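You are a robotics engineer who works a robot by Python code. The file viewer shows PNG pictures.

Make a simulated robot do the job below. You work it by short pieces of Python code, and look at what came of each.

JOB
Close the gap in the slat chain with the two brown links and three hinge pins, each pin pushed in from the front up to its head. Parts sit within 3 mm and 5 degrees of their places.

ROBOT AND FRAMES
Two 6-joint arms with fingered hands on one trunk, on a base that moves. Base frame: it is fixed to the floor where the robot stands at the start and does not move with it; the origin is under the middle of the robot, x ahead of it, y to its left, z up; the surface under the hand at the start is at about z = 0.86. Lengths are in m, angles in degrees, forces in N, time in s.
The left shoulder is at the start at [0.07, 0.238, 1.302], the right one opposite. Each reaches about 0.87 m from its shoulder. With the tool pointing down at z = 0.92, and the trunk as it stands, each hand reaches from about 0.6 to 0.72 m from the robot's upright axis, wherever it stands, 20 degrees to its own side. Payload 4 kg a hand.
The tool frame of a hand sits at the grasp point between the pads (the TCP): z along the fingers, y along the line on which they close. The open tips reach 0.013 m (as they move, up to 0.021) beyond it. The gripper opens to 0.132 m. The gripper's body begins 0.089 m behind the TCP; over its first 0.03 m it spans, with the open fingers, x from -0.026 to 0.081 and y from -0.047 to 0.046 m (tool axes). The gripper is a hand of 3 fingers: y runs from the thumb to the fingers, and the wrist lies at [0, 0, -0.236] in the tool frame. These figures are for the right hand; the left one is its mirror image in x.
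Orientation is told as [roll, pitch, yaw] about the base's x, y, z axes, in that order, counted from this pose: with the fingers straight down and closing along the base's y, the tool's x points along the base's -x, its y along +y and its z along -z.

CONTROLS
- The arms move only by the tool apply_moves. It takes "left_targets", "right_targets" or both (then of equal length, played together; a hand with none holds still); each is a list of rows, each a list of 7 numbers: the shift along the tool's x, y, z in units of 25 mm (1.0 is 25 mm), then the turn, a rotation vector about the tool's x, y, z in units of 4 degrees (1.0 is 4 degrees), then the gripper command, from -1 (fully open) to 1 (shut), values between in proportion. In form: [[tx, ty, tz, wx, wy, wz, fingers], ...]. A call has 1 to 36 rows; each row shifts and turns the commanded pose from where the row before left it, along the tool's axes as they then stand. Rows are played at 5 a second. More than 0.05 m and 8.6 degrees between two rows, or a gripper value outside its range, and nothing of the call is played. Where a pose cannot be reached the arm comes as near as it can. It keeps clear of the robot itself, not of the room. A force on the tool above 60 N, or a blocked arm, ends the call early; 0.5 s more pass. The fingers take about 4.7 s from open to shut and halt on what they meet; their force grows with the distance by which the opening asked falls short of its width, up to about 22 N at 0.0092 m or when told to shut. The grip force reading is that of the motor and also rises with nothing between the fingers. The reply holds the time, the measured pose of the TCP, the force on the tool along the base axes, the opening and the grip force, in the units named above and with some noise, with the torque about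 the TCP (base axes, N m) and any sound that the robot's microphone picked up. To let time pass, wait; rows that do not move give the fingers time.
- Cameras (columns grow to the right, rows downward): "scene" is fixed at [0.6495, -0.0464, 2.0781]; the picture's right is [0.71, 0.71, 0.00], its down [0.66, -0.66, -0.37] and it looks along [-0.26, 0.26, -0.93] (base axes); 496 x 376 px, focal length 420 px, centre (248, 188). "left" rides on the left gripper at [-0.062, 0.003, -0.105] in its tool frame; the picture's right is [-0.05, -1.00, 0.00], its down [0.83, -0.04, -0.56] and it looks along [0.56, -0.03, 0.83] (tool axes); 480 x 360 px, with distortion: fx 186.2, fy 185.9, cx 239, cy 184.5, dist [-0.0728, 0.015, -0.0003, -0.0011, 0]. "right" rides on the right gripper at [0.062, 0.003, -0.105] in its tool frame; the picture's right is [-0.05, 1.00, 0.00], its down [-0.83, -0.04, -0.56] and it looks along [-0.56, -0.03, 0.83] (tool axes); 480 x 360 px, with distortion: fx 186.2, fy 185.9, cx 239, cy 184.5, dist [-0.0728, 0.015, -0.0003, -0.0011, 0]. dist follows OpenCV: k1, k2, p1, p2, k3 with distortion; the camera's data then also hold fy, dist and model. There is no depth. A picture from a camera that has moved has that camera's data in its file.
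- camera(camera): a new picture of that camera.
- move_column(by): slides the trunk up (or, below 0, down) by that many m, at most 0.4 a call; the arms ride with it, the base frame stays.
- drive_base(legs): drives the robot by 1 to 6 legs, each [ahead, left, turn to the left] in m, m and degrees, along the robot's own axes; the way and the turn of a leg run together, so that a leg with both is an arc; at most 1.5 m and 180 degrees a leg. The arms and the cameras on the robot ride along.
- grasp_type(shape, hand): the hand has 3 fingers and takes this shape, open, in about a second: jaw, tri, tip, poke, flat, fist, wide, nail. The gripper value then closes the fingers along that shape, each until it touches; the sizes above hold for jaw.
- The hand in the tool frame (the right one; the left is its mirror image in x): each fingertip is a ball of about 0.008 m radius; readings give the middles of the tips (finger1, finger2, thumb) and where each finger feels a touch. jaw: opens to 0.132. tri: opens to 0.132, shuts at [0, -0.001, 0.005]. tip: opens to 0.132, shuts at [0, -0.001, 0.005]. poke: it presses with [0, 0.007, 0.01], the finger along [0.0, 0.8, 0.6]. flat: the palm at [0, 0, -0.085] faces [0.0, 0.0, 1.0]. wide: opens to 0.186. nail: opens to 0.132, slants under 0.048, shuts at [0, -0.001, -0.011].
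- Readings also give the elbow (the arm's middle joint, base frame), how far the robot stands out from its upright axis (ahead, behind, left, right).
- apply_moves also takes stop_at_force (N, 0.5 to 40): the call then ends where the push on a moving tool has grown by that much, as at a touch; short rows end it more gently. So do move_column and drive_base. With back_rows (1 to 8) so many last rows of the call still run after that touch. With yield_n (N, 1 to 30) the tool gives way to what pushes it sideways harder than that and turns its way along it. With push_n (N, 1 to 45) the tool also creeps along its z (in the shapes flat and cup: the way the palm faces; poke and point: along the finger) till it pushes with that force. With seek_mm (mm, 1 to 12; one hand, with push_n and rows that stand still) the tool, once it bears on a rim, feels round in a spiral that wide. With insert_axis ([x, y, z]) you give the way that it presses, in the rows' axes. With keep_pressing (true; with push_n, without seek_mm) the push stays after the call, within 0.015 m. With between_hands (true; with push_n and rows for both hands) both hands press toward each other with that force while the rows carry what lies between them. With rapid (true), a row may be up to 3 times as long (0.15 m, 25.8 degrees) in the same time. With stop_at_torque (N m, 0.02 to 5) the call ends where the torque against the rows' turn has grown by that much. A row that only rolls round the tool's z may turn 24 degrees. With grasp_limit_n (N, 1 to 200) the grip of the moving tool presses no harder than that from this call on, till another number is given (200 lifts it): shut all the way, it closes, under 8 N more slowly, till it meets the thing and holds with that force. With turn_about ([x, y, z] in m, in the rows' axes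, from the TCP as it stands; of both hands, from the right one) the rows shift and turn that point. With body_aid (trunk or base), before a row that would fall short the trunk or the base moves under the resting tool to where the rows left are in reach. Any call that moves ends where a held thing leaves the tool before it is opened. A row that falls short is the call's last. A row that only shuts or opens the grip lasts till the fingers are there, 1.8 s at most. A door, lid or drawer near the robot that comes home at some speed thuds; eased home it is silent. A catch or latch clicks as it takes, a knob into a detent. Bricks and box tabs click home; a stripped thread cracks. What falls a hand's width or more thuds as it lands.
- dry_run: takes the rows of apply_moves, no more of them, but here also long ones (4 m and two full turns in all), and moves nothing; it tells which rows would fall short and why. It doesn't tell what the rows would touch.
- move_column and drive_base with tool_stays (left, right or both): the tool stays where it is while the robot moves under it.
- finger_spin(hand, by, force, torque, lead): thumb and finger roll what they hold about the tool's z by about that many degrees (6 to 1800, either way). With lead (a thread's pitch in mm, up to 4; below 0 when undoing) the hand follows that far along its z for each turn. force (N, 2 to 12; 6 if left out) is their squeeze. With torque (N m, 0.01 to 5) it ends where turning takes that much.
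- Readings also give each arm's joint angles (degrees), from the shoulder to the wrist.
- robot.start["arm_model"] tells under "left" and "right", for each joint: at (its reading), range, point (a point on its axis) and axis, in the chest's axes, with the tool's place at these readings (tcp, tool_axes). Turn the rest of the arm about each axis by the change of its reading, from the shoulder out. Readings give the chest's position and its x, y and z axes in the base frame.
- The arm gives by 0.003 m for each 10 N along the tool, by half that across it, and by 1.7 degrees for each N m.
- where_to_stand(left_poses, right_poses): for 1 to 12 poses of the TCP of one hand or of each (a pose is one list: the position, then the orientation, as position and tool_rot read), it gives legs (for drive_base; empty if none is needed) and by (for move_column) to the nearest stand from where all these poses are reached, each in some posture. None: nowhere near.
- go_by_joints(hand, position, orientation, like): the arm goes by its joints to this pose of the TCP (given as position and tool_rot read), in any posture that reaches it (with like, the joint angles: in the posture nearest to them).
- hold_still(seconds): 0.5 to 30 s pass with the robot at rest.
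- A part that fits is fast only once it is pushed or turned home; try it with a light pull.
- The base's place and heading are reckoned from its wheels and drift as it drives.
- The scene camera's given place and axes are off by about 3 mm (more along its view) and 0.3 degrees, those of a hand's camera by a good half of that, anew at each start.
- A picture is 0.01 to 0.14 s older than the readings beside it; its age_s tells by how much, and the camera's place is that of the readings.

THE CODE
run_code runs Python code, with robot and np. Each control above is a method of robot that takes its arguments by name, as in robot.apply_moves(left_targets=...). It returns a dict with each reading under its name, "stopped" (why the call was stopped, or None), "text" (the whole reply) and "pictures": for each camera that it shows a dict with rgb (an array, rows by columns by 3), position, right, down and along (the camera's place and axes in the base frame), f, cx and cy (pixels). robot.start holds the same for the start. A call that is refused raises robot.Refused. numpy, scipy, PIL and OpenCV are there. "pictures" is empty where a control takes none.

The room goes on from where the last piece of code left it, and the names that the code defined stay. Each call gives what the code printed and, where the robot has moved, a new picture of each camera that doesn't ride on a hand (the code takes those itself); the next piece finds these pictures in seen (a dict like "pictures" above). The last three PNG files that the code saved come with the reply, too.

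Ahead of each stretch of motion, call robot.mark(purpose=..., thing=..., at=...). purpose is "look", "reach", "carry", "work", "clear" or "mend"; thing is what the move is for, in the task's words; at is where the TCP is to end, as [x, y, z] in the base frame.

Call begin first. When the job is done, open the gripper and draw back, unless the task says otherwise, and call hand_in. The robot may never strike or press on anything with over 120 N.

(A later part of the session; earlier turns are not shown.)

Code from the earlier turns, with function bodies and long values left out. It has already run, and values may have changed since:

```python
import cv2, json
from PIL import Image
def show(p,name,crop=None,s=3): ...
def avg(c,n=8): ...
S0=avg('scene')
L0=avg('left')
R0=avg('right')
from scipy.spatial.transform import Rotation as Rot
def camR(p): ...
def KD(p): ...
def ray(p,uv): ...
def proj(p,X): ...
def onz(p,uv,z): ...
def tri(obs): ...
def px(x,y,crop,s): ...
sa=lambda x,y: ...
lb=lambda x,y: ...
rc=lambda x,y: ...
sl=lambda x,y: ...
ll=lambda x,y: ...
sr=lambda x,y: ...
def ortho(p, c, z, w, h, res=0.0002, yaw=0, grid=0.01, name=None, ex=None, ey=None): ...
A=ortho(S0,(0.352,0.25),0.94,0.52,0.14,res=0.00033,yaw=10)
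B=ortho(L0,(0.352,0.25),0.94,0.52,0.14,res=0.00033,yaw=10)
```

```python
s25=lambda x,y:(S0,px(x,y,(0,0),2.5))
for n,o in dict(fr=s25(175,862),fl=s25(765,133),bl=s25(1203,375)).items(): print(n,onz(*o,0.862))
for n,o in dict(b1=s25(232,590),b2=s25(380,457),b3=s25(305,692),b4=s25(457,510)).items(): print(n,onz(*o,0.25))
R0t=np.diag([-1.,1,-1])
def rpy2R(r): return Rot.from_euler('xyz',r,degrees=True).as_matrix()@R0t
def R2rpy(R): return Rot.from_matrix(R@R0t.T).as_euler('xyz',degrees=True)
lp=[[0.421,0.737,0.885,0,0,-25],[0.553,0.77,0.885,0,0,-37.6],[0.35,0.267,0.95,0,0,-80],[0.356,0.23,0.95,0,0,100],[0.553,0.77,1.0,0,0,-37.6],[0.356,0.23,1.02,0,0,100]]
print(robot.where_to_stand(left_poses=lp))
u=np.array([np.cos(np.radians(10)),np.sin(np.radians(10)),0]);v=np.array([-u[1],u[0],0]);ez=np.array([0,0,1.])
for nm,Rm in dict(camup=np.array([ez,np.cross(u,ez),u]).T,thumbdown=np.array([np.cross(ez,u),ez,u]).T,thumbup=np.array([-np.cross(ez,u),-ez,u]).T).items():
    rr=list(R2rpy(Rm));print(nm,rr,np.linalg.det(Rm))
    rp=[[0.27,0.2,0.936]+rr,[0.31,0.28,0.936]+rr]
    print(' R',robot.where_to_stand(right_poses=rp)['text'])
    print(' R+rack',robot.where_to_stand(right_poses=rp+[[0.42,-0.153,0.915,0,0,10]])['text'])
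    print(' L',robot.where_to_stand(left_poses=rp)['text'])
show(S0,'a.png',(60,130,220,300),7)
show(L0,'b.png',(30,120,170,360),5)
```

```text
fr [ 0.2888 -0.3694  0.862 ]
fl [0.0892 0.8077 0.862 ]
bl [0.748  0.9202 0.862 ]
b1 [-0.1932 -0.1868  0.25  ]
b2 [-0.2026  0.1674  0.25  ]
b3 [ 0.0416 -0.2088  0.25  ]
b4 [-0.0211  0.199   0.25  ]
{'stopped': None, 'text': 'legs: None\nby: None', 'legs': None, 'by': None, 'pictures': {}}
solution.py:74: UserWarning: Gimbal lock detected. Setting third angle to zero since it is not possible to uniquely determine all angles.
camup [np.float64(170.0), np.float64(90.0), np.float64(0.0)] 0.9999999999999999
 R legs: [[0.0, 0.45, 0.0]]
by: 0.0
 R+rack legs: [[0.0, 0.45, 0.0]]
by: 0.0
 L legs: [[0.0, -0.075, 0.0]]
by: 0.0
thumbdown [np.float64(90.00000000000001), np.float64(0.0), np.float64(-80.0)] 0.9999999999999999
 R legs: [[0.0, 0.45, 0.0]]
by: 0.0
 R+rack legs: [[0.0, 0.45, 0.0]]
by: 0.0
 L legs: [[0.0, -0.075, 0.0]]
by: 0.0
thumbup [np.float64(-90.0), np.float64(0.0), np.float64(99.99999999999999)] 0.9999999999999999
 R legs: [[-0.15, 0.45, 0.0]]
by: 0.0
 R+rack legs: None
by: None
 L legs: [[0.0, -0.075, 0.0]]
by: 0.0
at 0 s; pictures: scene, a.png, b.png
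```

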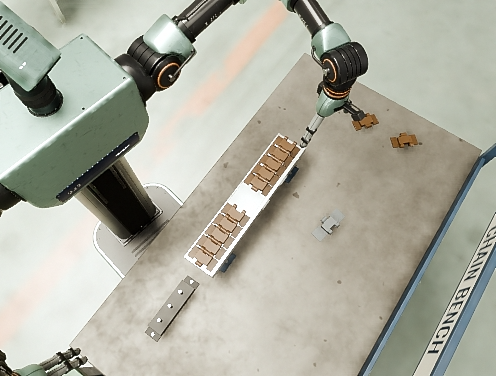

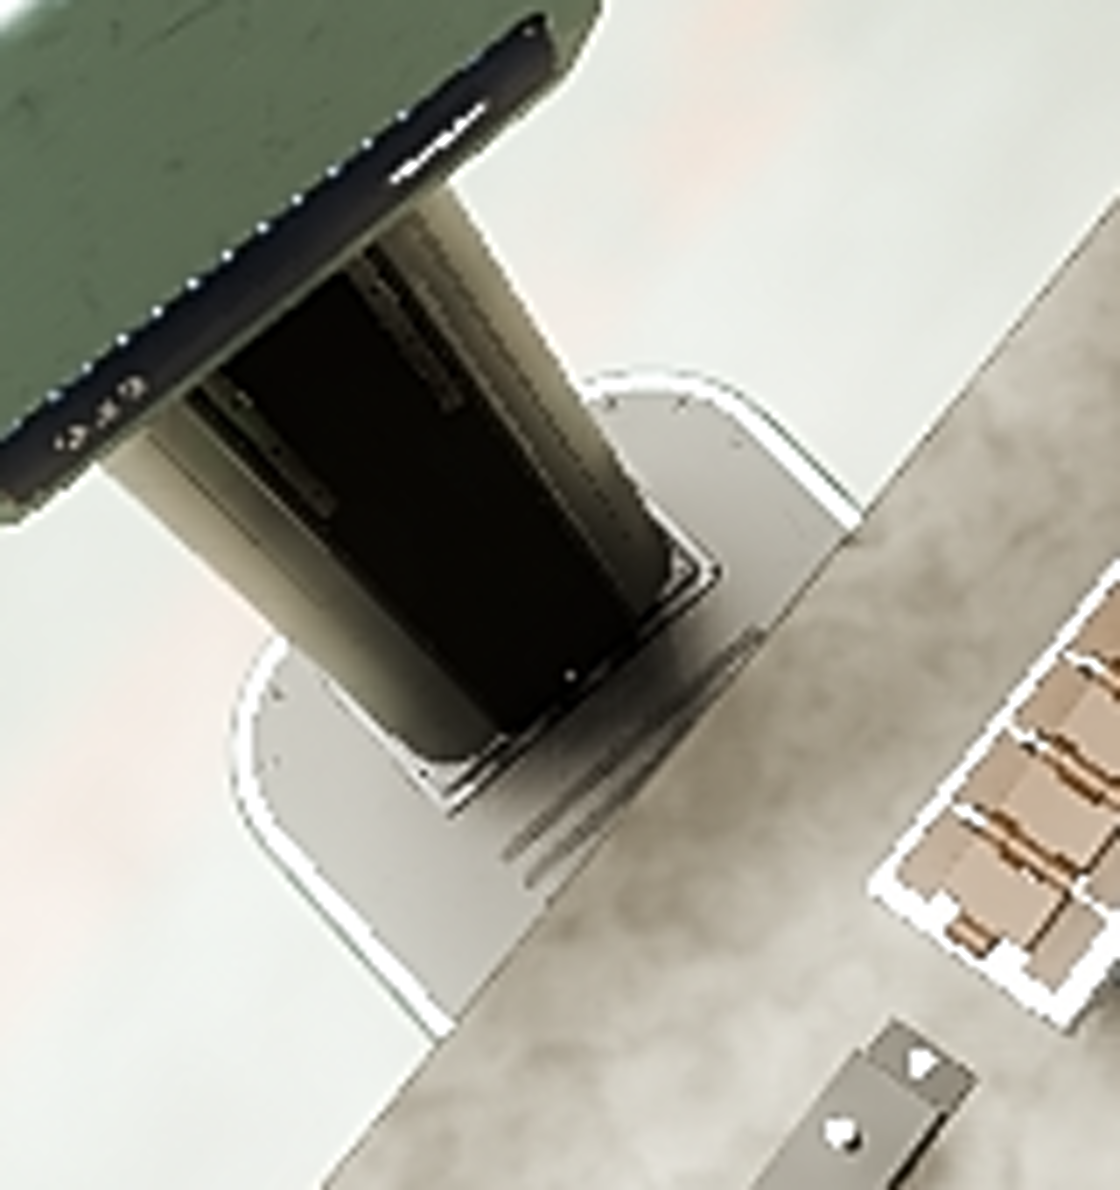

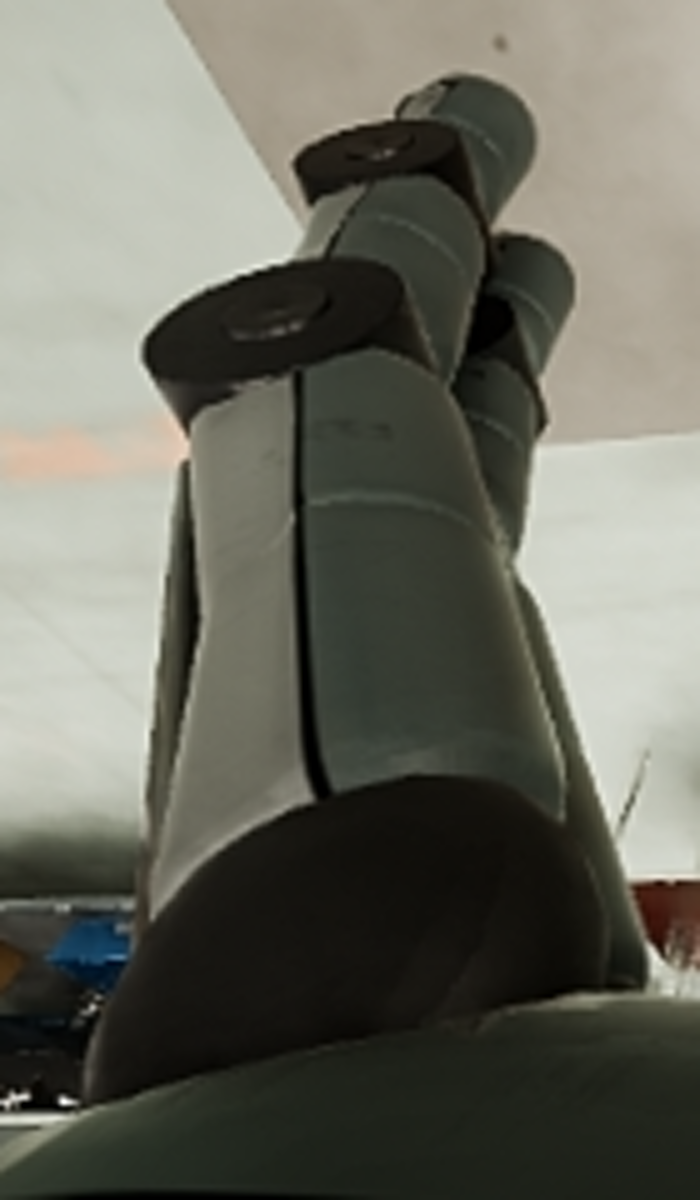

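```python
AM=robot.start['arm_model']
def rod(ax,a):
    K=np.array([[0,-ax[2],ax[1]],[ax[2],0,-ax[0]],[-ax[1],ax[0],0]]);return np.eye(3)+np.sin(a)*K+(1-np.cos(a))*K@K
def fk(side,q,pts=False):
    m=AM[side];R=np.eye(3);t=np.zeros(3);PP=[];AX=[]
    for i in range(7):
        p=np.array(m['point'][i]);ax=np.array(m['axis'][i]);PP.append(R@p+t)
        if np.linalg.norm(ax)<.5: AX.append(np.zeros(3));continue
        ax=ax/np.linalg.norm(ax);AX.append(R@ax)
        Ri=rod(ax,np.radians(q[i]-m['at'][i])); t=R@(p-Ri@p)+t;R=R@Ri
    T=np.array(m['tool_axes']).T
    return (R@np.array(m['tcp'])+t,R@T,PP,AX) if pts else (R@np.array(m['tcp'])+t,R@T)
def ik(side,p,Rm,q0,it=60):
    q=np.array(q0,float);lo,hi=np.array(AM[side]['range']).T
    for k in range(it):
        t,R,PP,AX=fk(side,q,True)
        e=np.r_[p-t,0.2*Rot.from_matrix(Rm@R.T).as_rotvec()]
        if np.linalg.norm(e)<1e-4: break
        J=np.array([np.r_[np.cross(a,t-o),0.2*a] for a,o in zip(AX,PP)]).T
        dq=J.T@np.linalg.solve(J@J.T+1e-5*np.eye(6),e)
        dq*=min(1,0.3/np.abs(dq).max());q=np.clip(q+np.degrees(dq),lo,hi)
    return q,np.linalg.norm(e)
def tochest(st,p,Rm):
    Rb=rod(ez,np.radians(st[2]));return Rb.T@(np.array(p)-np.array([st[0],st[1],1.3018+st[3]])),Rb.T@Rm
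def follow(side,st,poses,q0,n=8):
    q=q0;out=[];pc,Rc=fk(side,q0)
    for p,Rm in poses:
        p,Rm=tochest(st,p,Rm);rv=Rot.from_matrix(Rm@Rc.T).as_rotvec();worst=0
        for s in np.linspace(0,1,n+1)[1:]:
            q,e=ik(side,pc+(p-pc)*s,Rot.from_rotvec(rv*s).as_matrix()@Rc,q);worst=max(worst,e)
        pc,Rc=p,Rm;PP=fk(side,q,True)[2]
        out.append((np.round(q),round(e,3),round(worst,3),np.round(PP[3],2),np.round(PP[5],2)))
    return out
LP=[[0.421,0.737,0.885,0,0,-25],[0.421,0.737,1.0,0,0,-25],[0.35,0.267,1.02,0,0,-80],[0.35,0.267,0.95,0,0,-80],[0.553,0.77,1.0,0,0,-37.6],[0.553,0.77,0.885,0,0,-37.6],[0.356,0.23,1.02,0,0,100],[0.356,0.23,0.95,0,0,100]]
for st in [(0,0,0,0),(0,0,0,-0.1),(-0.03,0.17,10,-0.1),(-0.03,0.2,10,0),(-0.04,0.25,10,0),(-0.04,0.25,10,-0.1),(-0.03,0.25,30,0),(-0.08,0.45,10,0)]:
    print(st)
    for o in follow('left',st,[(x[:3],rpy2R(x[3:])) for x in LP],AM['left']['at']): print('  ',*o)
for x in LP: print(x,robot.where_to_stand(left_poses=[x])['text'].replace('\n',' '))
```

```text
(0, 0, 0, 0)
   [ -66.  121.    0.   40.  -10.   55. -168.] 0.203 0.203 [0.23 0.51 0.04] [ 0.43  0.74 -0.07]
   [ -64.  120.    0.   42.  -25.   65. -161.] 0.0 0.184 [0.22 0.52 0.05] [ 0.42  0.74 -0.07]
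   [ -30.  147.    0.  137.  -49.   18. -131.] 0.069 0.069 [0.23 0.41 0.22] [ 0.35  0.3  -0.05]
   [-46. 147.   0. 133. -87.   9. -92.] 0.072 0.072 [0.28 0.41 0.17] [ 0.34  0.31 -0.13]
   [ -66.  133.    0.    2.    6.   85. -172.] 0.251 0.295 [0.28 0.47 0.06] [0.47 0.7  0.17]
   [ -66.  129.    0.    3.   19.   81. -172.] 0.3 0.403 [0.27 0.48 0.06] [0.44 0.73 0.15]
   [-30. 147.   0. 135.   2.  15.   8.] 0.128 0.576 [0.23 0.41 0.22] [ 0.35  0.3  -0.05]
   [-46. 147.   0. 132.  32.   2. -20.] 0.123 0.127 [0.28 0.41 0.17] [ 0.34  0.31 -0.13]
(0, 0, 0, -0.1)
   [ -66.  120.    0.   41.  -22.   63. -162.] 0.011 0.012 [0.23 0.51 0.04] [ 0.42  0.74 -0.07]
   [ -45.  119.    0.   43.  -40.   76. -156.] 0.0 0.0 [0.2  0.52 0.09] [0.42 0.74 0.03]
   [ -10.  147.    0.  137.  -26.   36. -151.] 0.073 0.073 [0.14 0.41 0.26] [0.35 0.3  0.05]
   [ -24.  147.    0.  138.  -40.   23. -139.] 0.069 0.072 [0.2  0.41 0.23] [ 0.35  0.3  -0.02]
   [ -56.  135.    0.   19.  -11.   81. -172.] 0.198 0.198 [0.27 0.46 0.1 ] [0.5  0.68 0.16]
   [ -59.  132.    0.   19.   -2.   76. -172.] 0.318 0.318 [0.27 0.48 0.08] [0.48 0.71 0.13]
   [-10. 147.   0. 135.   0.  35.  10.] 0.132 0.224 [0.14 0.41 0.26] [0.36 0.3  0.05]
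   [-23. 147.   0. 136.   1.  21.   9.] 0.13 0.132 [0.2  0.41 0.24] [ 0.35  0.3  -0.02]
(-0.03, 0.17, 10, -0.1)
   [ -57.  145.    0.   75.  -26.   46. -136.] 0.0 0.0 [0.31 0.42 0.12] [ 0.54  0.48 -0.08]
   [ -42.  145.    0.   77.  -30.   59. -134.] 0.0 0.0 [0.26 0.42 0.18] [0.54 0.48 0.03]
   [ -26.  147.    0.  115.   40.   60. -172.] 0.32 0.32 [0.21 0.41 0.23] [0.44 0.35 0.02]
   [ -37.  147.    0.  115.   45.   50. -172.] 0.339 0.339 [0.25 0.41 0.2 ] [ 0.44  0.35 -0.05]
   [ -66.  147.    0.    2.    8.  102. -163.] 0.215 0.277 [0.33 0.41 0.08] [0.56 0.58 0.21]
   [ -66.  147.    0.    2.   32.  115. -161.] 0.392 0.392 [0.33 0.41 0.08] [0.56 0.58 0.21]
   [-66. 147.   0.   2. 136. 115.  87.] 0.819 0.819 [0.33 0.41 0.08] [0.56 0.58 0.21]
   [-66. 147.   0.   2. 149. 115.  88.] 0.902 0.902 [0.33 0.41 0.08] [0.56 0.58 0.21]
(-0.03, 0.2, 10, 0)
   [ -66.  147.    0.   74.  -16.   34. -139.] 0.051 0.051 [0.33 0.41 0.08] [ 0.54  0.48 -0.14]
   [ -53.  147.    0.   82.  -28.   45. -131.] 0.002 0.029 [0.3  0.41 0.14] [ 0.54  0.45 -0.07]
   [ -43.  147.    0.  115.   52.   49. -172.] 0.375 0.375 [0.27 0.41 0.18] [ 0.43  0.35 -0.09]
   [ -55.  147.    0.  113.   60.   39. -172.] 0.407 0.407 [0.3  0.41 0.13] [ 0.41  0.36 -0.16]
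   [ -66.  147.    0.   31.   -2.   68. -158.] 0.166 0.344 [0.33 0.41 0.08] [0.6  0.57 0.05]
   [ -66.  147.    0.   35.    2.   56. -161.] 0.268 0.268 [0.33 0.41 0.08] [0.6  0.56 0.03]
   [-32. 147.   0. 129.  83.  42. -47.] 0.378 0.378 [0.23 0.41 0.21] [ 0.38  0.32 -0.05]
   [-49. 147.   0. 128. 109.  36. -63.] 0.393 0.393 [0.29 0.41 0.15] [ 0.36  0.32 -0.14]
(-0.04, 0.25, 10, 0)
   [ -66.  147.    0.   80.  -15.   30. -134.] 0.06 0.06 [0.33 0.41 0.08] [ 0.52  0.46 -0.17]
   [ -52.  147.    0.   87.  -25.   41. -127.] 0.037 0.056 [0.3  0.41 0.14] [ 0.52  0.44 -0.08]
   [ -44.  147.    0.  114.   57.   52. -172.] 0.419 0.419 [0.28 0.41 0.17] [ 0.43  0.36 -0.1 ]
   [ -57.  147.    0.  113.   66.   42. -172.] 0.451 0.451 [0.31 0.41 0.12] [ 0.41  0.36 -0.17]
   [ -66.  147.    0.   42.   -3.   62. -153.] 0.156 0.39 [0.33 0.41 0.08] [ 0.6   0.55 -0.  ]
   [ -66.  147.    0.   42.    2.   52. -157.] 0.248 0.248 [0.33 0.41 0.08] [ 0.6   0.55 -0.  ]
   [-33. 147.   0. 129.  91.  46. -49.] 0.427 0.427 [0.24 0.41 0.21] [ 0.38  0.32 -0.06]
   [-51. 147.   0. 130. 118.  41. -63.] 0.451 0.451 [0.29 0.41 0.15] [ 0.34  0.31 -0.15]
(-0.04, 0.25, 10, -0.1)
   [ -54.  147.    0.   87.  -24.   39. -127.] 0.039 0.039 [0.3  0.41 0.14] [ 0.52  0.44 -0.09]
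   [ -39.  147.    0.   88.  -26.   53. -126.] 0.033 0.037 [0.26 0.41 0.19] [0.53 0.43 0.02]
   [ -28.  147.    0.  113.   49.   65. -172.] 0.39 0.39 [0.22 0.41 0.22] [0.45 0.36 0.01]
   [ -39.  147.    0.  114.   54.   56. -172.] 0.409 0.409 [0.26 0.41 0.19] [ 0.44  0.36 -0.06]
   [ -65.  147.    0.   43.   -7.   71. -150.] 0.149 0.348 [0.32 0.41 0.09] [ 0.6   0.55 -0.  ]
   [ -66.  147.    0.   42.   -3.   60. -153.] 0.164 0.164 [0.33 0.41 0.08] [ 0.6   0.55 -0.  ]
   [-13. 147.   0. 127.  68.  58. -35.] 0.418 0.418 [0.16 0.41 0.26] [0.39 0.32 0.06]
   [-26. 147.   0. 129.  82.  50. -44.] 0.424 0.424 [0.21 0.41 0.23] [ 0.39  0.32 -0.02]
(-0.03, 0.25, 30, 0)
   [ -66.  147.    0.   77.   11.   28. -148.] 0.272 0.272 [0.33 0.41 0.08] [ 0.53  0.47 -0.16]
   [ -60.  147.    0.   82.    7.   37. -143.] 0.25 0.267 [0.32 0.41 0.11] [ 0.52  0.45 -0.13]
   [ -53.  147.    0.  109.   61.   67. -172.] 0.554 0.554 [0.3  0.41 0.14] [ 0.44  0.37 -0.14]
   [ -63.  147.    0.  109.   68.   56. -172.] 0.584 0.584 [0.32 0.41 0.1 ] [ 0.4   0.37 -0.21]
   [ -66.  147.    0.   53.    8.   52. -153.] 0.374 0.537 [0.33 0.41 0.08] [ 0.58  0.53 -0.06]
   [ -66.  147.    0.   51.   12.   42. -159.] 0.415 0.415 [0.33 0.41 0.08] [ 0.59  0.53 -0.05]
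   [-29. 147.   0. 142. 108.  65. -78.] 0.57 0.57 [0.23 0.41 0.22] [ 0.32  0.29 -0.05]
   [ -66.  147.    0.  144.  164.  115. -137.] 0.729 0.729 [0.33 0.41 0.08] [ 0.23  0.28 -0.19]
(-0.08, 0.45, 10, 0)
   [ -66.  147.    0.   96.   16.   16. -132.] 0.222 0.222 [0.33 0.41 0.08] [ 0.45  0.41 -0.21]
   [ -52.  147.    0.  100.   12.   28. -128.] 0.187 0.224 [0.3  0.41 0.14] [ 0.48  0.4  -0.12]
   [ -53.  147.    0.  112.   78.   62. -172.] 0.612 0.612 [0.3  0.41 0.14] [ 0.42  0.36 -0.15]
   [ -64.  147.    0.  112.   88.   55. -172.] 0.648 0.648 [0.32 0.41 0.09] [ 0.39  0.36 -0.21]
   [ -65.  147.    0.   72.    5.   43. -134.] 0.283 0.585 [0.32 0.41 0.09] [ 0.54  0.48 -0.13]
   [ -66.  147.    0.   66.    9.   35. -141.] 0.303 0.303 [0.33 0.41 0.08] [ 0.56  0.5  -0.11]
   [-66. 147.   0. 144. 164. 115. -93.] 0.809 0.809 [0.33 0.41 0.08] [ 0.23  0.28 -0.19]
   [-66. 147.   0. 144. 164. 115. -89.] 0.822 0.822 [0.33 0.41 0.08] [ 0.23  0.28 -0.19]
[0.421, 0.737, 0.885, 0, 0, -25] legs: [[0.0, 0.15, 0.0]] by: -0.1
[0.421, 0.737, 1.0, 0, 0, -25] legs: [[0.0, 0.15, 0.0]] by: 0.0
[0.35, 0.267, 1.02, 0, 0, -80] legs: [[0.0, -0.075, 0.0]] by: 0.0
[0.35, 0.267, 0.95, 0, 0, -80] legs: [] by: 0.1
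[0.553, 0.77, 1.0, 0, 0, -37.6] legs: [[0.075, 0.225, 0.0]] by: 0.0
[0.553, 0.77, 0.885, 0, 0, -37.6] legs: [[0.15, 0.225, 0.0]] by: 0.0
[0.356, 0.23, 1.02, 0, 0, 100] legs: [[0.0, -0.075, 0.0]] by: 0.0
[0.356, 0.23, 0.95, 0, 0, 100] legs: [] by: 0.1
at 0 s; pictures: scene
```

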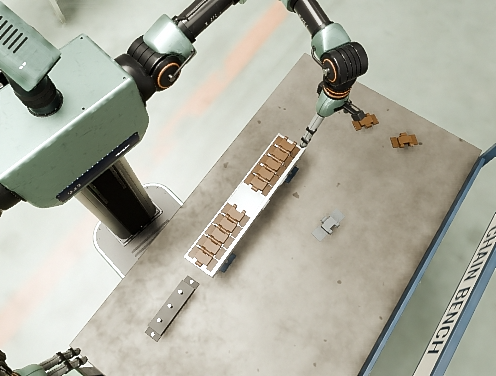

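```python
for s in ['left','right']:
    t,R,PP,AX=fk(s,np.zeros(7),True)
    print(s,t,'\n',R)
    for a,b in zip(PP,AX): print(a,b)
```

```text
left [ 0.0692  0.2375 -0.8716] 
 [[-0.0002  1.      0.0018]
 [ 1.      0.0002  0.0007]
 [ 0.0006  0.0018 -1.    ]]
[0.0677 0.1673 0.0006] [ 0.     -1.     -0.0004]
[0.0677 0.2371 0.0007] [1.     0.     0.0017]
[ 0.0678  0.2371 -0.0955] [0. 0. 0.]
[ 0.0981  0.2372 -0.3198] [ 0.     -1.     -0.0005]
[ 0.0684  0.2372 -0.4208] [-0.0018 -0.0005  1.    ]
[ 0.0687  0.2373 -0.6353] [ 0.0001 -1.     -0.0006]
[ 0.0689  0.2374 -0.6903] [-0.0018 -0.0007  1.    ]
right [ 0.0691 -0.2378 -0.8717] 
 [[ 0.0001  1.      0.0019]
 [ 1.     -0.0001  0.0004]
 [ 0.0004  0.0019 -1.    ]]
[ 0.0677 -0.1684  0.0005] [ 0.     -1.     -0.0004]
[ 0.0677 -0.2382  0.0005] [-1.     -0.     -0.0018]
[ 0.0679 -0.2381 -0.0957] [0. 0. 0.]
[ 0.0981 -0.238  -0.3199] [ 0.0001 -1.     -0.0004]
[ 0.0683 -0.238  -0.421 ] [ 0.0018  0.0004 -1.    ]
[ 0.0688 -0.2379 -0.6354] [-0.0001 -1.     -0.0004]
[ 0.0688 -0.2379 -0.6904] [ 0.0019  0.0004 -1.    ]
at 0 s; pictures: none, as the robot has not moved
```

```python
EX,EY,EZ=np.eye(3)
def aik(side,p,Rm,branch=0,wr=1):
    sg=1 if side=='left' else -1
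    w=p-0.2363*Rm[:,2]-np.array([0.0677,sg*0.2375,0.0006])
    L1=np.hypot(.03,.3205);L2=np.hypot(.03,.3155);off=np.arctan2(.03,.3205)+np.arctan2(.03,.3155)
    c=(w@w-L1**2-L2**2)/(2*L1*L2)
    if abs(c)>1: return None
    q4=np.arccos(c)+off
    a=np.array([.03,0,-.3205])+rod(-EY,q4)@np.array([-.03,0,-.3155])
    s=sg*w[1]/-a[2]
    if abs(s)>1: return None
    q2=np.arcsin(s)
    if branch: q2=np.pi-q2
    b=rod(sg*EX,q2)@a
    q1=np.arctan2(w[2],w[0])-np.arctan2(b[2],b[0]);q1=(q1+2)%(2*np.pi)-2
    Ra=rod(-EY,q1)@rod(sg*EX,q2)@rod(-EY,q4)
    W=Ra.T@Rm@np.array([[0,1,0],[1,0,0],[0,0,-1.]])
    be=np.arccos(np.clip(W[2,2],-1,1))*(-wr)  # about +y
    sb=np.sign(np.sin(be))
    al=np.arctan2(W[1,2]*sb,W[0,2]*sb);ga=np.arctan2(W[2,1]*sb,-W[2,0]*sb)
    return np.degrees([q1,q2,0,q4,sg*al,-be,sg*ga])
LO,HI=np.array(AM['left']['range']).T;JI=[0,1,3,4,5,6]
def marg(q):
    if q is None: return -99
    return min(np.minimum(q-LO,HI-q)[JI].min(),abs(q[1]-90)-10,q[3]-25)
print(aik('left',np.array(AM['left']['tcp']),np.array(AM['left']['tool_axes']).T,1,1),aik('right',np.array(AM['right']['tcp']),np.array(AM['right']['tool_axes']).T,1,1))
def T(a,b,z): return a*u+b*v+z*ez
res=[]
for uu in [0,-0.05,-0.1]:
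  for vv in np.arange(0.1,0.55,0.025):
    for h in range(-50,41,10):
      for dz in [-0.05,0,0.05,0.1,0.15]:
        c=T(uu,vv,0);st=(c[0],c[1],h,dz);m=999
        for x in LP:
            q=aik('left',*tochest(st,x[:3],rpy2R(x[3:])),0,-1)
            if q is not None: q[6]=0
            m=min(m,marg(q))
            if m<-20:break
        res.append((round(m,1),uu,round(vv,3),h,dz))
res.sort(reverse=True)
for r_ in res[:15]: print(*r_)
_,uu,vv,h,dz=res[0];c=T(uu,vv,0);st=(c[0],c[1],h,dz)
for x in LP: print(x,aik('left',*tochest(st,x[:3],rpy2R(x[3:])),0,-1),aik('left',*tochest(st,x[:3],rpy2R(x[3:])),0,1))
```

```text
[  2.7261 107.3412   0.     109.2791 -72.7784  86.7973 -71.5987] [ -8.7066 139.5394   0.     119.3244 -47.7894  59.8206 111.5104]
0.0 -0.1 0.525 -30 0.05
-3.2 -0.05 0.475 -30 0.15
-3.5 -0.05 0.5 -30 0.15
-3.6 -0.05 0.525 -30 0.15
-5.4 -0.05 0.525 -30 0.1
-5.8 -0.1 0.525 -30 0
-5.8 -0.1 0.5 -30 0.05
-8.5 -0.1 0.45 -20 0
-8.7 -0.1 0.525 -20 0
-8.7 -0.1 0.5 -20 0
-8.7 -0.1 0.475 -20 0
-9.2 -0.1 0.425 -20 0
-10.1 -0.1 0.475 -20 -0.05
-10.6 -0.1 0.5 -20 -0.05
-10.8 0 0.525 -30 0.15
[0.421, 0.737, 0.885, 0, 0, -25] [ -0.6288  50.2536   0.      89.0845  50.2649 -88.7858  94.2959] [  -0.6288   50.2536    0.       89.0845 -129.7351   88.7858  -85.7041]
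[0.421, 0.737, 1.0, 0, 0, -25] [ -1.6918  68.8169   0.     100.3778  68.8485 -92.0645 104.6759] [  -1.6918   68.8169    0.      100.3778 -111.1515   92.0645  -75.3241]
[0.35, 0.267, 1.02, 0, 0, -80] [  41.95    -22.1102    0.       71.4238  -17.9114 -114.4658   47.5698] [  41.95    -22.1102    0.       71.4238  162.0886  114.4658 -132.4302]
[0.35, 0.267, 0.95, 0, 0, -80] [  38.0244  -20.6577    0.       65.3159  -16.6883 -104.5892   48.7566] [  38.0244  -20.6577    0.       65.3159  163.3117  104.5892 -131.2434]
[0.553, 0.77, 1.0, 0, 0, -37.6] [  37.0295   45.7982    0.       57.9722   35.8783 -102.4384   59.4875] [  37.0295   45.7982    0.       57.9722 -144.1217  102.4384 -120.5125]
[0.553, 0.77, 0.885, 0, 0, -37.6] [ 37.5162  39.1824   0.      39.7079  30.192  -85.1857  53.2062] [  37.5162   39.1824    0.       39.7079 -149.808    85.1857 -126.7938]
[0.356, 0.23, 1.02, 0, 0, 100] [  48.5429  -22.9501    0.       59.0877  -15.87   -109.2567 -127.7494] [ 48.5429 -22.9501   0.      59.0877 164.13   109.2567  52.2506]
[0.356, 0.23, 0.95, 0, 0, 100] [  45.5693  -21.5594    0.       51.7473  -15.0998  -99.072  -126.6799] [ 45.5693 -21.5594   0.      51.7473 164.9002  99.072   53.3201]
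at 0 s; pictures: none, as the robot has not moved
```

```python
def chk(side,uu,vv,h,dz,poses,br,wr=1):
    c=T(uu,vv,0);st=(c[0],c[1],h,dz);print('stand',np.round(st,3),(uu,vv))
    for x in poses:
        q=aik(side,*tochest(st,x[:3],rpy2R(x[3:])),br,wr);print('   ',np.round(x,3),None if q is None else np.round(q),round(marg(q)))
for a in [(0,0.1,0,-0.1),(0,0.12,0,-0.12),(0,0.15,0,-0.1),(0,0.15,-10,-0.1)]: chk('left',*a,LP[:2],1)
for a in [(0,0.25,0,-0.1),(0,0.27,-10,-0.12),(0,0.3,-15,-0.12),(0,0.3,-20,-0.12),(0,0.33,-20,-0.12)]: chk('left',*a,LP[4:6],1)
for a in [(0,-0.15,0,-0.1),(0,-0.07,-10,-0.12),(0,0,-20,-0.12),(0,-0.03,-20,-0.12),(-0.05,0.05,-25,-0.12)]: chk('left',*a,LP[2:4]+LP[6:],1)
chk('left',0,0.15,-20,-0.12,LP[:2],1)
```

```text
stand [-0.017  0.098  0.    -0.1  ] (0, 0.1)
    [  0.421   0.737   0.885   0.      0.    -25.   ] [ -45.  117.    0.   71.  -50.   55. -135.] 17
    [  0.421   0.737   1.      0.      0.    -25.   ] [ -25.  115.    0.   73.  -59.   73. -131.] 15
stand [-0.021  0.118  0.    -0.12 ] (0, 0.12)
    [  0.421   0.737   0.885   0.      0.    -25.   ] [ -39.  116.    0.   76.  -55.   58. -130.] 16
    [  0.421   0.737   1.      0.      0.    -25.   ] [ -21.  116.    0.   76.  -60.   75. -128.] 16
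stand [-0.026  0.148  0.    -0.1  ] (0, 0.15)
    [  0.421   0.737   0.885   0.      0.    -25.   ] [ -42.  119.    0.   81.  -55.   53. -125.] 19
    [  0.421   0.737   1.      0.      0.    -25.   ] [ -22.  116.    0.   82.  -61.   71. -122.] 16
stand [ -0.026   0.148 -10.     -0.1  ] (0, 0.15)
    [  0.421   0.737   0.885   0.      0.    -25.   ] None -99
    [  0.421   0.737   1.      0.      0.    -25.   ] None -99
stand [-0.043  0.246  0.    -0.1  ] (0, 0.25)
    [  0.553   0.77    1.      0.      0.    -37.6  ] [ -58.  148.    0.   50.  -17.   69. -149.] -1
    [  0.553   0.77    0.885   0.      0.    -37.6  ] [ -72.  149.    0.   47.  -11.   59. -152.] -6
stand [ -0.047   0.266 -10.     -0.12 ] (0, 0.27)
    [  0.553   0.77    1.      0.      0.    -37.6  ] [ -39.  131.    0.   65.  -38.   69. -138.] 16
    [  0.553   0.77    0.885   0.      0.    -37.6  ] [ -55.  131.    0.   64.  -32.   55. -141.] 11
stand [ -0.052   0.295 -15.     -0.12 ] (0, 0.3)
    [  0.553   0.77    1.      0.      0.    -37.6  ] [ -28.  122.    0.   73.  -52.   72. -128.] 22
    [  0.553   0.77    0.885   0.      0.    -37.6  ] [ -45.  122.    0.   72.  -46.   56. -131.] 21
stand [ -0.052   0.295 -20.     -0.12 ] (0, 0.3)
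    [  0.553   0.77    1.      0.      0.    -37.6  ] [  -8.  103.    0.   76.  -75.   86. -121.] 3
    [  0.553   0.77    0.885   0.      0.    -37.6  ] [ -28.  104.    0.   76.  -69.   67. -123.] 4
stand [ -0.057   0.325 -20.     -0.12 ] (0, 0.33)
    [  0.553   0.77    1.      0.      0.    -37.6  ] [ -12.  108.    0.   79.  -70.   81. -118.] 8
    [  0.553   0.77    0.885   0.      0.    -37.6  ] [ -31.  109.    0.   79.  -65.   63. -120.] 9
stand [ 0.026 -0.148  0.    -0.1  ] (0, -0.15)
    [  0.35    0.267   1.02    0.      0.    -80.   ] None -99
    [  0.35    0.267   0.95    0.      0.    -80.   ] None -99
    [  0.356   0.23    1.02    0.      0.    100.   ] None -99
    [  0.356   0.23    0.95    0.      0.    100.   ] None -99
stand [  0.012  -0.069 -10.     -0.12 ] (0, -0.07)
    [  0.35    0.267   1.02    0.      0.    -80.   ] None -99
    [  0.35    0.267   0.95    0.      0.    -80.   ] None -99
    [  0.356   0.23    1.02    0.      0.    100.   ] None -99
    [  0.356   0.23    0.95    0.      0.    100.   ] None -99
stand [  0.     0.   -20.    -0.12] (0, 0)
    [  0.35    0.267   1.02    0.      0.    -80.   ] None -99
    [  0.35    0.267   0.95    0.      0.    -80.   ] None -99
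    [  0.356   0.23    1.02    0.      0.    100.   ] None -99
    [  0.356   0.23    0.95    0.      0.    100.   ] None -99
stand [  0.005  -0.03  -20.     -0.12 ] (0, -0.03)
    [  0.35    0.267   1.02    0.      0.    -80.   ] None -99
    [  0.35    0.267   0.95    0.      0.    -80.   ] None -99
    [  0.356   0.23    1.02    0.      0.    100.   ] None -99
    [  0.356   0.23    0.95    0.      0.    100.   ] None -99
stand [ -0.058   0.041 -25.     -0.12 ] (-0.05, 0.05)
    [  0.35    0.267   1.02    0.      0.    -80.   ] None -99
    [  0.35    0.267   0.95    0.      0.    -80.   ] None -99
    [  0.356   0.23    1.02    0.      0.    100.   ] None -99
    [  0.356   0.23    0.95    0.      0.    100.   ] None -99
stand [ -0.026   0.148 -20.     -0.12 ] (0, 0.15)
    [  0.421   0.737   0.885   0.      0.    -25.   ] None -99
    [  0.421   0.737   1.      0.      0.    -25.   ] None -99
at 0 s; pictures: none, as the robot has not moved
```

```python
def search(side,poses,br,wr,us,vs,hs,dzs,top=8):
    res=[]
    for uu in us:
      for vv in vs:
        for h in hs:
          for dz in dzs:
            c=T(uu,vv,0);st=(c[0],c[1],h,dz);m=999
            for x in poses:
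                m=min(m,marg(aik(side,*tochest(st,x[:3],rpy2R(x[3:])),br,wr)))
                if m<-20:break
            res.append((round(m,1),round(uu,3),round(vv,3),h,dz))
    res.sort(reverse=True)
    for r_ in res[:top]: print(*r_)
    return res
for h in [0,-10]:
  for dz in [-0.05,-0.1]:
    print('h',h,dz)
    for uu in [-0.05,-0.1,-0.15]: search('left',LP[2:4]+LP[6:],1,1,[uu],np.arange(-0.2,0.4,0.02),[h],[dz],1)
    print('l1');search('left',LP[:2],1,1,[0,-0.05,-0.1],np.arange(-0.,0.5,0.02),[h],[dz],3)
    print('l2');search('left',LP[4:6],1,1,[0,-0.05,-0.1],np.arange(-0.,0.5,0.02),[h],[dz],3)
```

```text
h 0 -0.05
8.7 -0.05 -0.12 0 -0.05
15.0 -0.1 -0.16 0 -0.05
8.6 -0.15 -0.18 0 -0.05
l1
13.9 0 0.22 0 -0.05
13.9 0 0.2 0 -0.05
13.7 0 0.24 0 -0.05
l2
-9.7 0 0.32 0 -0.05
-10.6 0 0.3 0 -0.05
-11.1 0 0.34 0 -0.05
h 0 -0.1
9.1 -0.05 -0.12 0 -0.1
15.6 -0.1 -0.16 0 -0.1
8.3 -0.15 -0.18 0 -0.1
l1
21.7 0 0.22 0 -0.1
20.8 0 0.2 0 -0.1
18.9 0 0.24 0 -0.1
l2
-4.5 0 0.28 0 -0.1
-5.1 0 0.26 0 -0.1
-6.3 0 0.3 0 -0.1
h -10 -0.05
0.2 -0.05 -0.0 -10 -0.05
7.9 -0.1 -0.04 -10 -0.05
11.9 -0.15 -0.08 -10 -0.05
l1
17.3 -0.05 0.32 -10 -0.05
16.9 0 0.38 -10 -0.05
16.2 -0.05 0.34 -10 -0.05
l2
0.6 0 0.38 -10 -0.05
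0.6 0 0.36 -10 -0.05
0.4 0 0.34 -10 -0.05
h -10 -0.1
0.9 -0.05 -0.0 -10 -0.1
8.3 -0.1 -0.04 -10 -0.1
12.1 -0.15 -0.06 -10 -0.1
l1
22.2 -0.05 0.34 -10 -0.1
19.1 0 0.4 -10 -0.1
18.0 -0.05 0.36 -10 -0.1
l2
8.9 0 0.32 -10 -0.1
8.6 0 0.3 -10 -0.1
8.2 0 0.28 -10 -0.1
at 0 s; pictures: none, as the robot has not moved
```

```python
LP2=[[0.421,0.737,0.878,0,0,-25],[0.421,0.737,0.96,0,0,-25],[0.35,0.267,0.99,0,0,-80],[0.35,0.267,0.942,0,0,-80],[0.553,0.77,0.96,0,0,-37.6],[0.553,0.77,0.878,0,0,-37.6],[0.356,0.23,0.99,0,0,100],[0.356,0.23,0.942,0,0,100]]
res=search('left',LP2,0,-1,[-0.02,-0.05,-0.08,-0.11,-0.14],np.arange(0.44,0.7,0.02),range(-46,-22,2),[0.0,0.04,0.08,0.12,0.16],15)
chk('left',*res[0][1:],LP2,0,-1)
```

```text
7.3 -0.05 0.58 -42 0.16
7.3 -0.11 0.58 -38 0.08
7.2 -0.08 0.58 -40 0.12
6.6 -0.05 0.6 -44 0.16
6.4 -0.08 0.56 -38 0.12
6.1 -0.11 0.58 -36 0.04
5.8 -0.05 0.56 -40 0.16
5.7 -0.08 0.58 -38 0.12
5.6 -0.05 0.58 -40 0.16
4.9 -0.08 0.54 -36 0.12
4.8 -0.08 0.6 -42 0.12
4.6 -0.08 0.56 -36 0.12
4.6 -0.11 0.56 -34 0.04
4.5 -0.11 0.54 -36 0.08
4.5 -0.14 0.58 -36 0.0
stand [ -0.15    0.563 -42.      0.16 ] (-0.05, np.float64(0.58))
    [  0.421   0.737   0.878   0.      0.    -25.   ] [-20.  48.   0.  87.  49. -68. 104.] 32
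    [  0.421   0.737   0.96    0.      0.    -25.   ] [-33.  71.   0. 101.  65. -61. 119.] 9
    [  0.35    0.267   0.99    0.      0.    -80.   ] [ 32. -15.   0.  65. -13. -98.  58.] 8
    [  0.35    0.267   0.942   0.      0.    -80.   ] [ 32. -14.   0.  56. -12. -89.  60.] 9
    [  0.553   0.77    0.96    0.      0.    -37.6  ] [  2.  54.   0.  66.  56. -78.  75.] 26
    [  0.553   0.77    0.878   0.      0.    -37.6  ] [ 12.  44.   0.  46.  46. -70.  64.] 21
    [  0.356   0.23    0.99    0.      0.    100.   ] [  40.  -16.    0.   51.  -12.  -92. -118.] 7
    [  0.356   0.23    0.942   0.      0.    100.   ] [  42.  -14.    0.   39.  -11.  -82. -117.] 9
at 0 s; pictures: none, as the robot has not moved
```

```python
print(onz(*s25(160,58),0), onz(L0,px(670,790,(0,0),2.5),0))
chk('left',-0.11,0.58,-37,0.05,LP2+[[0.421,0.737,0.98,0,0,-25],[0.35,0.267,1.01,0,0,-80],[0.356,0.23,1.01,0,0,100]],0,-1)
Rcu=np.array([ez,np.cross(u,ez),u]).T
import warnings; warnings.filterwarnings('ignore')
rr=list(R2rpy(Rcu))
for yw in [10,-170]:
  RP=[list(T(0.29,0.147,0.936))+rr,list(T(0.36,0.147,0.936))+rr,list(T(0.29,0.223,0.936))+rr,list(T(0.36,0.223,0.936))+rr,[0.42,-0.153,0.915,0,0,yw],[0.42,-0.153,0.97,0,0,yw],[0.405,-0.064,0.97,0,0,yw]]
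  res=search('right',RP,0,-1,[0,-0.05,-0.1,-0.15],np.arange(0.1,0.5,0.025),range(-20,31,10),[0.0,0.05,0.1],5)
  chk('right',*res[0][1:],RP,0,-1)
```

```text
[-1.544   0.5109  0.    ] [-2.9709 -0.1819  0.    ]
stand [ -0.209   0.552 -37.      0.05 ] (-0.11, 0.58)
    [  0.421   0.737   0.878   0.      0.    -25.   ] [ -5.  54.   0.  89.  55. -84. 101.] 26
    [  0.421   0.737   0.96    0.      0.    -25.   ] [-10.  72.   0.  98.  70. -83. 110.] 8
    [  0.35    0.267   0.99    0.      0.    -80.   ] [  46.  -15.    0.   61.  -11. -108.   55.] 7
    [  0.35    0.267   0.942   0.      0.    -80.   ] [  44.  -14.    0.   55.  -10. -100.   55.] 9
    [  0.553   0.77    0.96    0.      0.    -37.6  ] [ 30.  49.   0.  56.  41. -96.  64.] 19
    [  0.553   0.77    0.878   0.      0.    -37.6  ] [ 33.  43.   0.  41.  35. -84.  58.] 16
    [  0.356   0.23    0.99    0.      0.    100.   ] [  55.  -16.    0.   45.   -9. -100. -122.] 7
    [  0.356   0.23    0.942   0.      0.    100.   ] [  54.  -15.    0.   37.   -9.  -92. -121.] 8
    [  0.421   0.737   0.98    0.      0.    -25.   ] [-13.  78.   0. 100.  76. -80. 112.] 2
    [  0.35    0.267   1.01    0.      0.    -80.   ] [  47.  -15.    0.   62.  -11. -110.   54.] 5
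    [  0.356   0.23    1.01    0.      0.    100.   ] [  55.  -16.    0.   47.   -9. -103. -122.] 7
10.9 -0.15 0.425 20 0.0
7.9 0 0.425 -10 0.1
7.1 -0.1 0.425 10 0.0
5.8 0 0.45 -10 0.05
5.0 -0.05 0.425 10 0.0
stand [-0.222  0.392 20.     0.   ] (-0.15, np.float64(0.425))
    [  0.26    0.195   0.936 170.     90.      0.   ] [ -47.   21.    0.  117. -119.  -28. -132.] 19
    [  0.329   0.207   0.936 170.     90.      0.   ] [ -34.   21.    0.  112. -108.  -23. -141.] 31
    [  0.247   0.27    0.936 170.     90.      0.   ] [ -43.   -1.    0.  118. -148.  -18. -121.] 16
    [  0.316   0.282   0.936 170.     90.      0.   ] [ -31.    2.    0.  113. -126.  -14. -141.] 25
    [ 0.42  -0.153  0.915  0.     0.    10.   ] [  36.   56.    0.   36.   42.  -89. -122.] 11
    [ 0.42  -0.153  0.97   0.     0.    10.   ] [  36.   60.    0.   44.   45.  -97. -119.] 18
    [ 0.405 -0.064  0.97   0.     0.    10.   ] [ 18.  63.   0.  70.  59. -99. -98.] 16
10.9 -0.15 0.425 20 0.0
7.9 0 0.425 -10 0.1
7.1 -0.1 0.425 10 0.0
5.8 0 0.45 -10 0.05
5.0 -0.05 0.425 10 0.0
stand [-0.222  0.392 20.     0.   ] (-0.15, np.float64(0.425))
    [  0.26    0.195   0.936 170.     90.      0.   ] [ -47.   21.    0.  117. -119.  -28. -132.] 19
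    [  0.329   0.207   0.936 170.     90.      0.   ] [ -34.   21.    0.  112. -108.  -23. -141.] 31
    [  0.247   0.27    0.936 170.     90.      0.   ] [ -43.   -1.    0.  118. -148.  -18. -121.] 16
    [  0.316   0.282   0.936 170.     90.      0.   ] [ -31.    2.    0.  113. -126.  -14. -141.] 25
    [   0.42    -0.153    0.915    0.       0.    -170.   ] [ 36.  56.   0.  36.  42. -89.  58.] 11
    [   0.42    -0.153    0.97     0.       0.    -170.   ] [ 36.  60.   0.  44.  45. -97.  61.] 18
    [   0.405   -0.064    0.97     0.       0.    -170.   ] [ 18.  63.   0.  70.  59. -99.  82.] 16
at 0 s; pictures: none, as the robot has not moved
```

```python
def leg_to(cur,tgt):
    d=rod(ez,np.radians(cur[2])).T@np.array([tgt[0]-cur[0],tgt[1]-cur[1],0]);th=np.radians(tgt[2]-cur[2])
    M=np.eye(2) if abs(th)<1e-4 else np.array([[np.sin(th),-(1-np.cos(th))],[1-np.cos(th),np.sin(th)]])/th
    a=np.linalg.solve(M,d[:2]);return [float(a[0]),float(a[1]),float(np.degrees(th))]
c=T(-0.115,0.57,0)
leg=leg_to([0,0,0],[c[0],c[1],-36]);print(leg)
robot.mark(purpose='reach',thing='first brown link',at=[0.421,0.737,0.98])
r=robot.drive_base(legs=[leg]);print(r['stopped'])
if not r['stopped']: r=robot.move_column(by=0.06)
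print(r['text'])
L1=avg('left',4);show(L1,'a.png',s=2.5)
```

```text
[-0.37528048895374055, 0.4567674305401401, -36.0]
None
time_s: 5.2
left_position: [0.4041, 0.7045, 1.2119]
left_tool_rot: [0.0, 0.3, -35.7]
left_ft_force: [0.4, 0.1, 0.2]
left_moment: [0.01, 0.03, 0.02]
left_gripper_width: 0.1321
left_gripper_force: 0.2
left_shape: jaw
left_fingertips: [[-0.0116, 0.0736, 0.0046], [0.0119, 0.0739, 0.005], [0.0005, -0.075, 0.0038]]
left_joint angles: [2.1, 107.7, 0.0, 109.2, -72.5, 86.3, -71.7]
left_elbow: [0.1924, 0.9448, 1.4611]
right_position: [-0.0799, 0.0259, 1.2185]
right_tool_rot: [0.0, 0.2, -35.7]
right_ft_force: [0.1, 0.0, 0.5]
right_moment: [0.02, 0.0, 0.03]
right_gripper_width: 0.1318
right_gripper_force: 0.1
right_shape: jaw
right_fingertips: [[0.0118, 0.0743, 0.0049], [-0.0121, 0.0751, 0.0047], [-0.0007, -0.075, 0.0045]]
right_joint angles: [-9.0, 139.6, 0.0, 119.4, -47.8, 59.7, 111.6]
right_elbow: [-0.3487, 0.1142, 1.6012]
trunk travel left (down, up): [-0.808, 0.132]
robot x, y, heading: [-0.2026, 0.5573, -35.7]
stands out: [0.495, 0.258, 0.616, 0.521]
chest position: [-0.1996, 0.5573, 1.3621]
chest axes: [[0.8125, -0.583, -0.0021], [0.583, 0.8125, -0.0005], [0.002, -0.0008, 1.0]]
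at 5 s; pictures: scene, a.png
```

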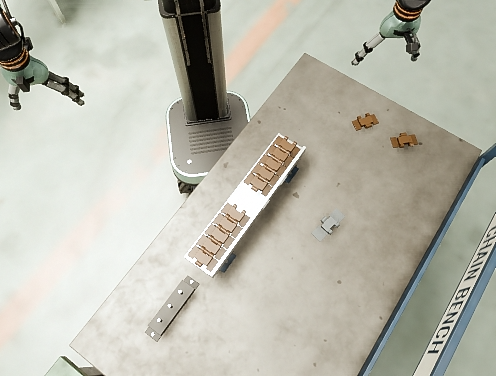

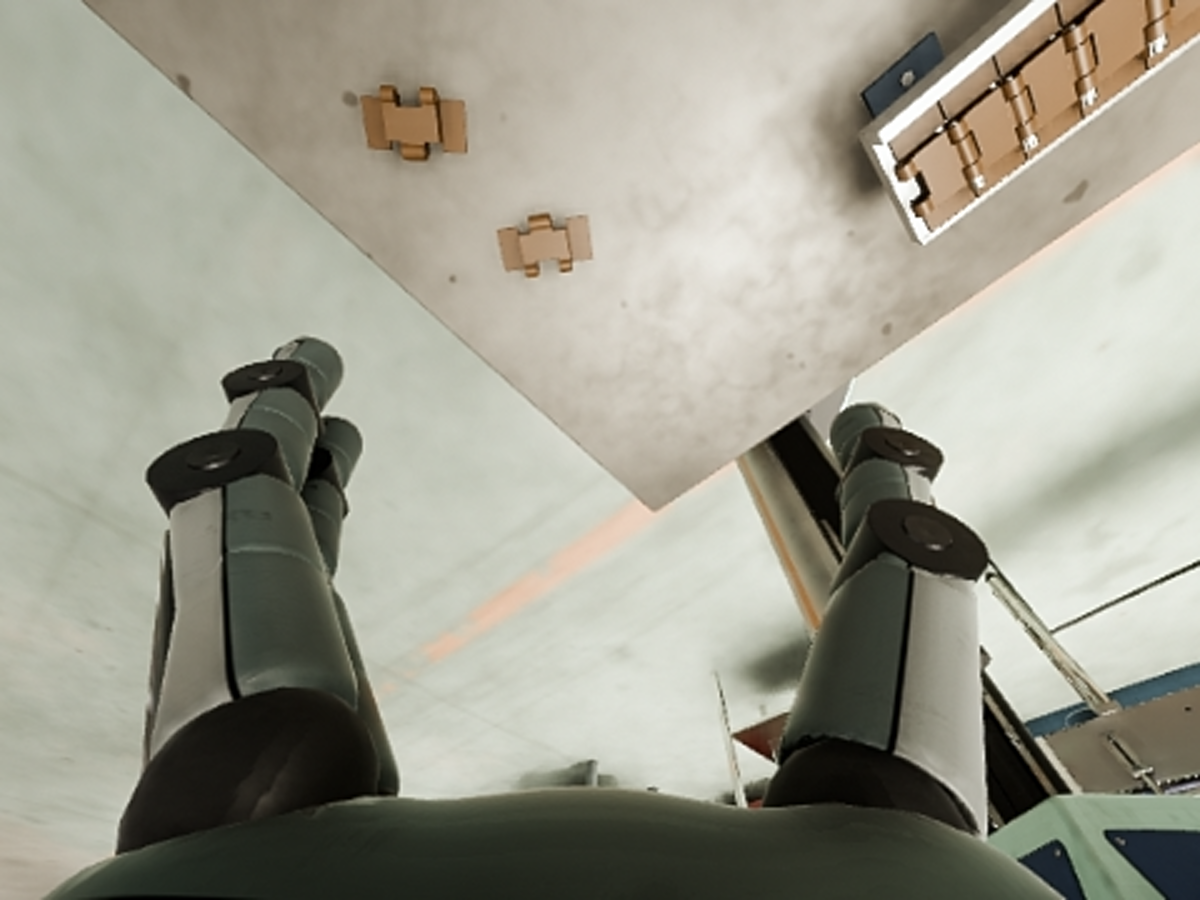

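```python
S1=avg('scene',6)
l25=lambda p,x,y:(p,px(x,y,(0,0),2.5))
c1=np.mean([onz(*l25(L1,*a),0.866) for a in [(498,230),(589,215),(592,259),(505,271)]],0)
c2=np.mean([onz(*l25(L1,*a),0.866) for a in [(361,96),(465,100),(467,152),(367,148)]],0)
print(c1,c2)
def stand(r): return (r['chest position'][0],r['chest position'][1],r['robot x, y, heading'][2],r['chest position'][2]-1.3018)
tp=[float(c1[0]),float(c1[1]),0.955]
q=aik('left',*tochest(stand(r),tp,rpy2R([0,0,-25])),0,-1);print(q)
robot.mark(purpose='reach',thing='first brown link',at=tp)
r=robot.go_by_joints(hand='left',position=tp,orientation=[0,0,-25],like=[float(x) for x in q]);print(r['text'])
L2=avg('left',6);show(L2,'a.png',s=2.5)
```

```text
[0.4255 0.7449 0.866 ] [0.5583 0.7794 0.866 ]
[ -6.0739  64.1501   0.      97.2043  63.6418 -87.0995 107.1885]
time_s: 12.9
left_position: [0.4261, 0.7442, 0.9533]
left_tool_rot: [-0.3, -0.1, -25.3]
left_ft_force: [-0.6, 0.2, -0.7]
left_moment: [0.0, 0.01, -0.01]
left_gripper_width: 0.1321
left_gripper_force: 0.2
left_shape: jaw
left_fingertips: [[-0.0116, 0.0736, 0.0046], [0.0119, 0.0739, 0.005], [0.0005, -0.075, 0.0038]]
left_joint angles: [-6.5, 64.9, 0.0, 97.6, 64.4, -86.5, 107.3]
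left_elbow: [0.1747, 0.9392, 1.225]
right_position: [-0.0784, 0.0252, 1.2205]
right_tool_rot: [0.0, 0.0, -35.6]
right_ft_force: [-0.3, 0.3, 0.5]
right_moment: [0.01, 0.02, 0.01]
right_gripper_width: 0.1318
right_gripper_force: 0.0
right_shape: jaw
right_fingertips: [[0.0118, 0.0743, 0.0049], [-0.0121, 0.0751, 0.0047], [-0.0007, -0.075, 0.0045]]
right_joint angles: [-8.9, 139.7, 0.0, 119.4, -47.7, 59.7, 111.5]
right_elbow: [-0.35, 0.1187, 1.5983]
trunk travel left (down, up): [-0.808, 0.132]
robot x, y, heading: [-0.2026, 0.5573, -35.7]
stands out: [0.489, 0.258, 0.602, 0.521]
chest position: [-0.2, 0.5575, 1.3617]
chest axes: [[0.8125, -0.583, -0.0018], [0.583, 0.8125, -0.0004], [0.0017, -0.0007, 1.0]]
at 13 s; pictures: scene, a.png
```

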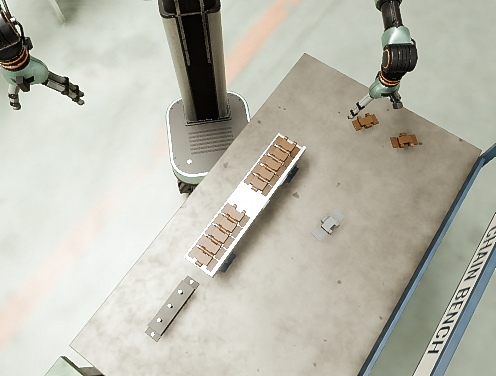

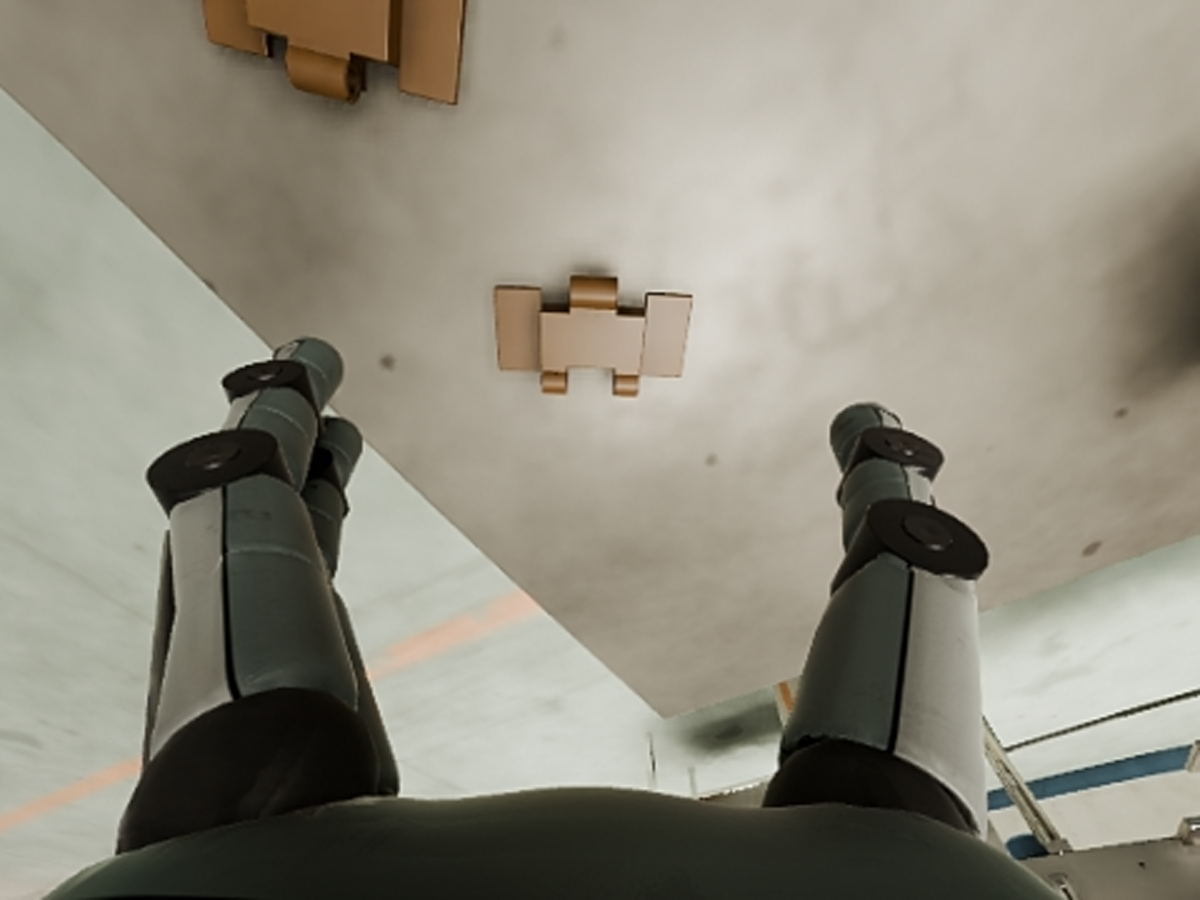

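```python
show(L2,'a.png',(185,100,290,170),12)
show(L2,'b.png',(70,0,200,55),10)
show(L1,'c.png',(330,0,480,110),9)
```

```text
at 13 s; pictures: a.png, b.png, c.png
```

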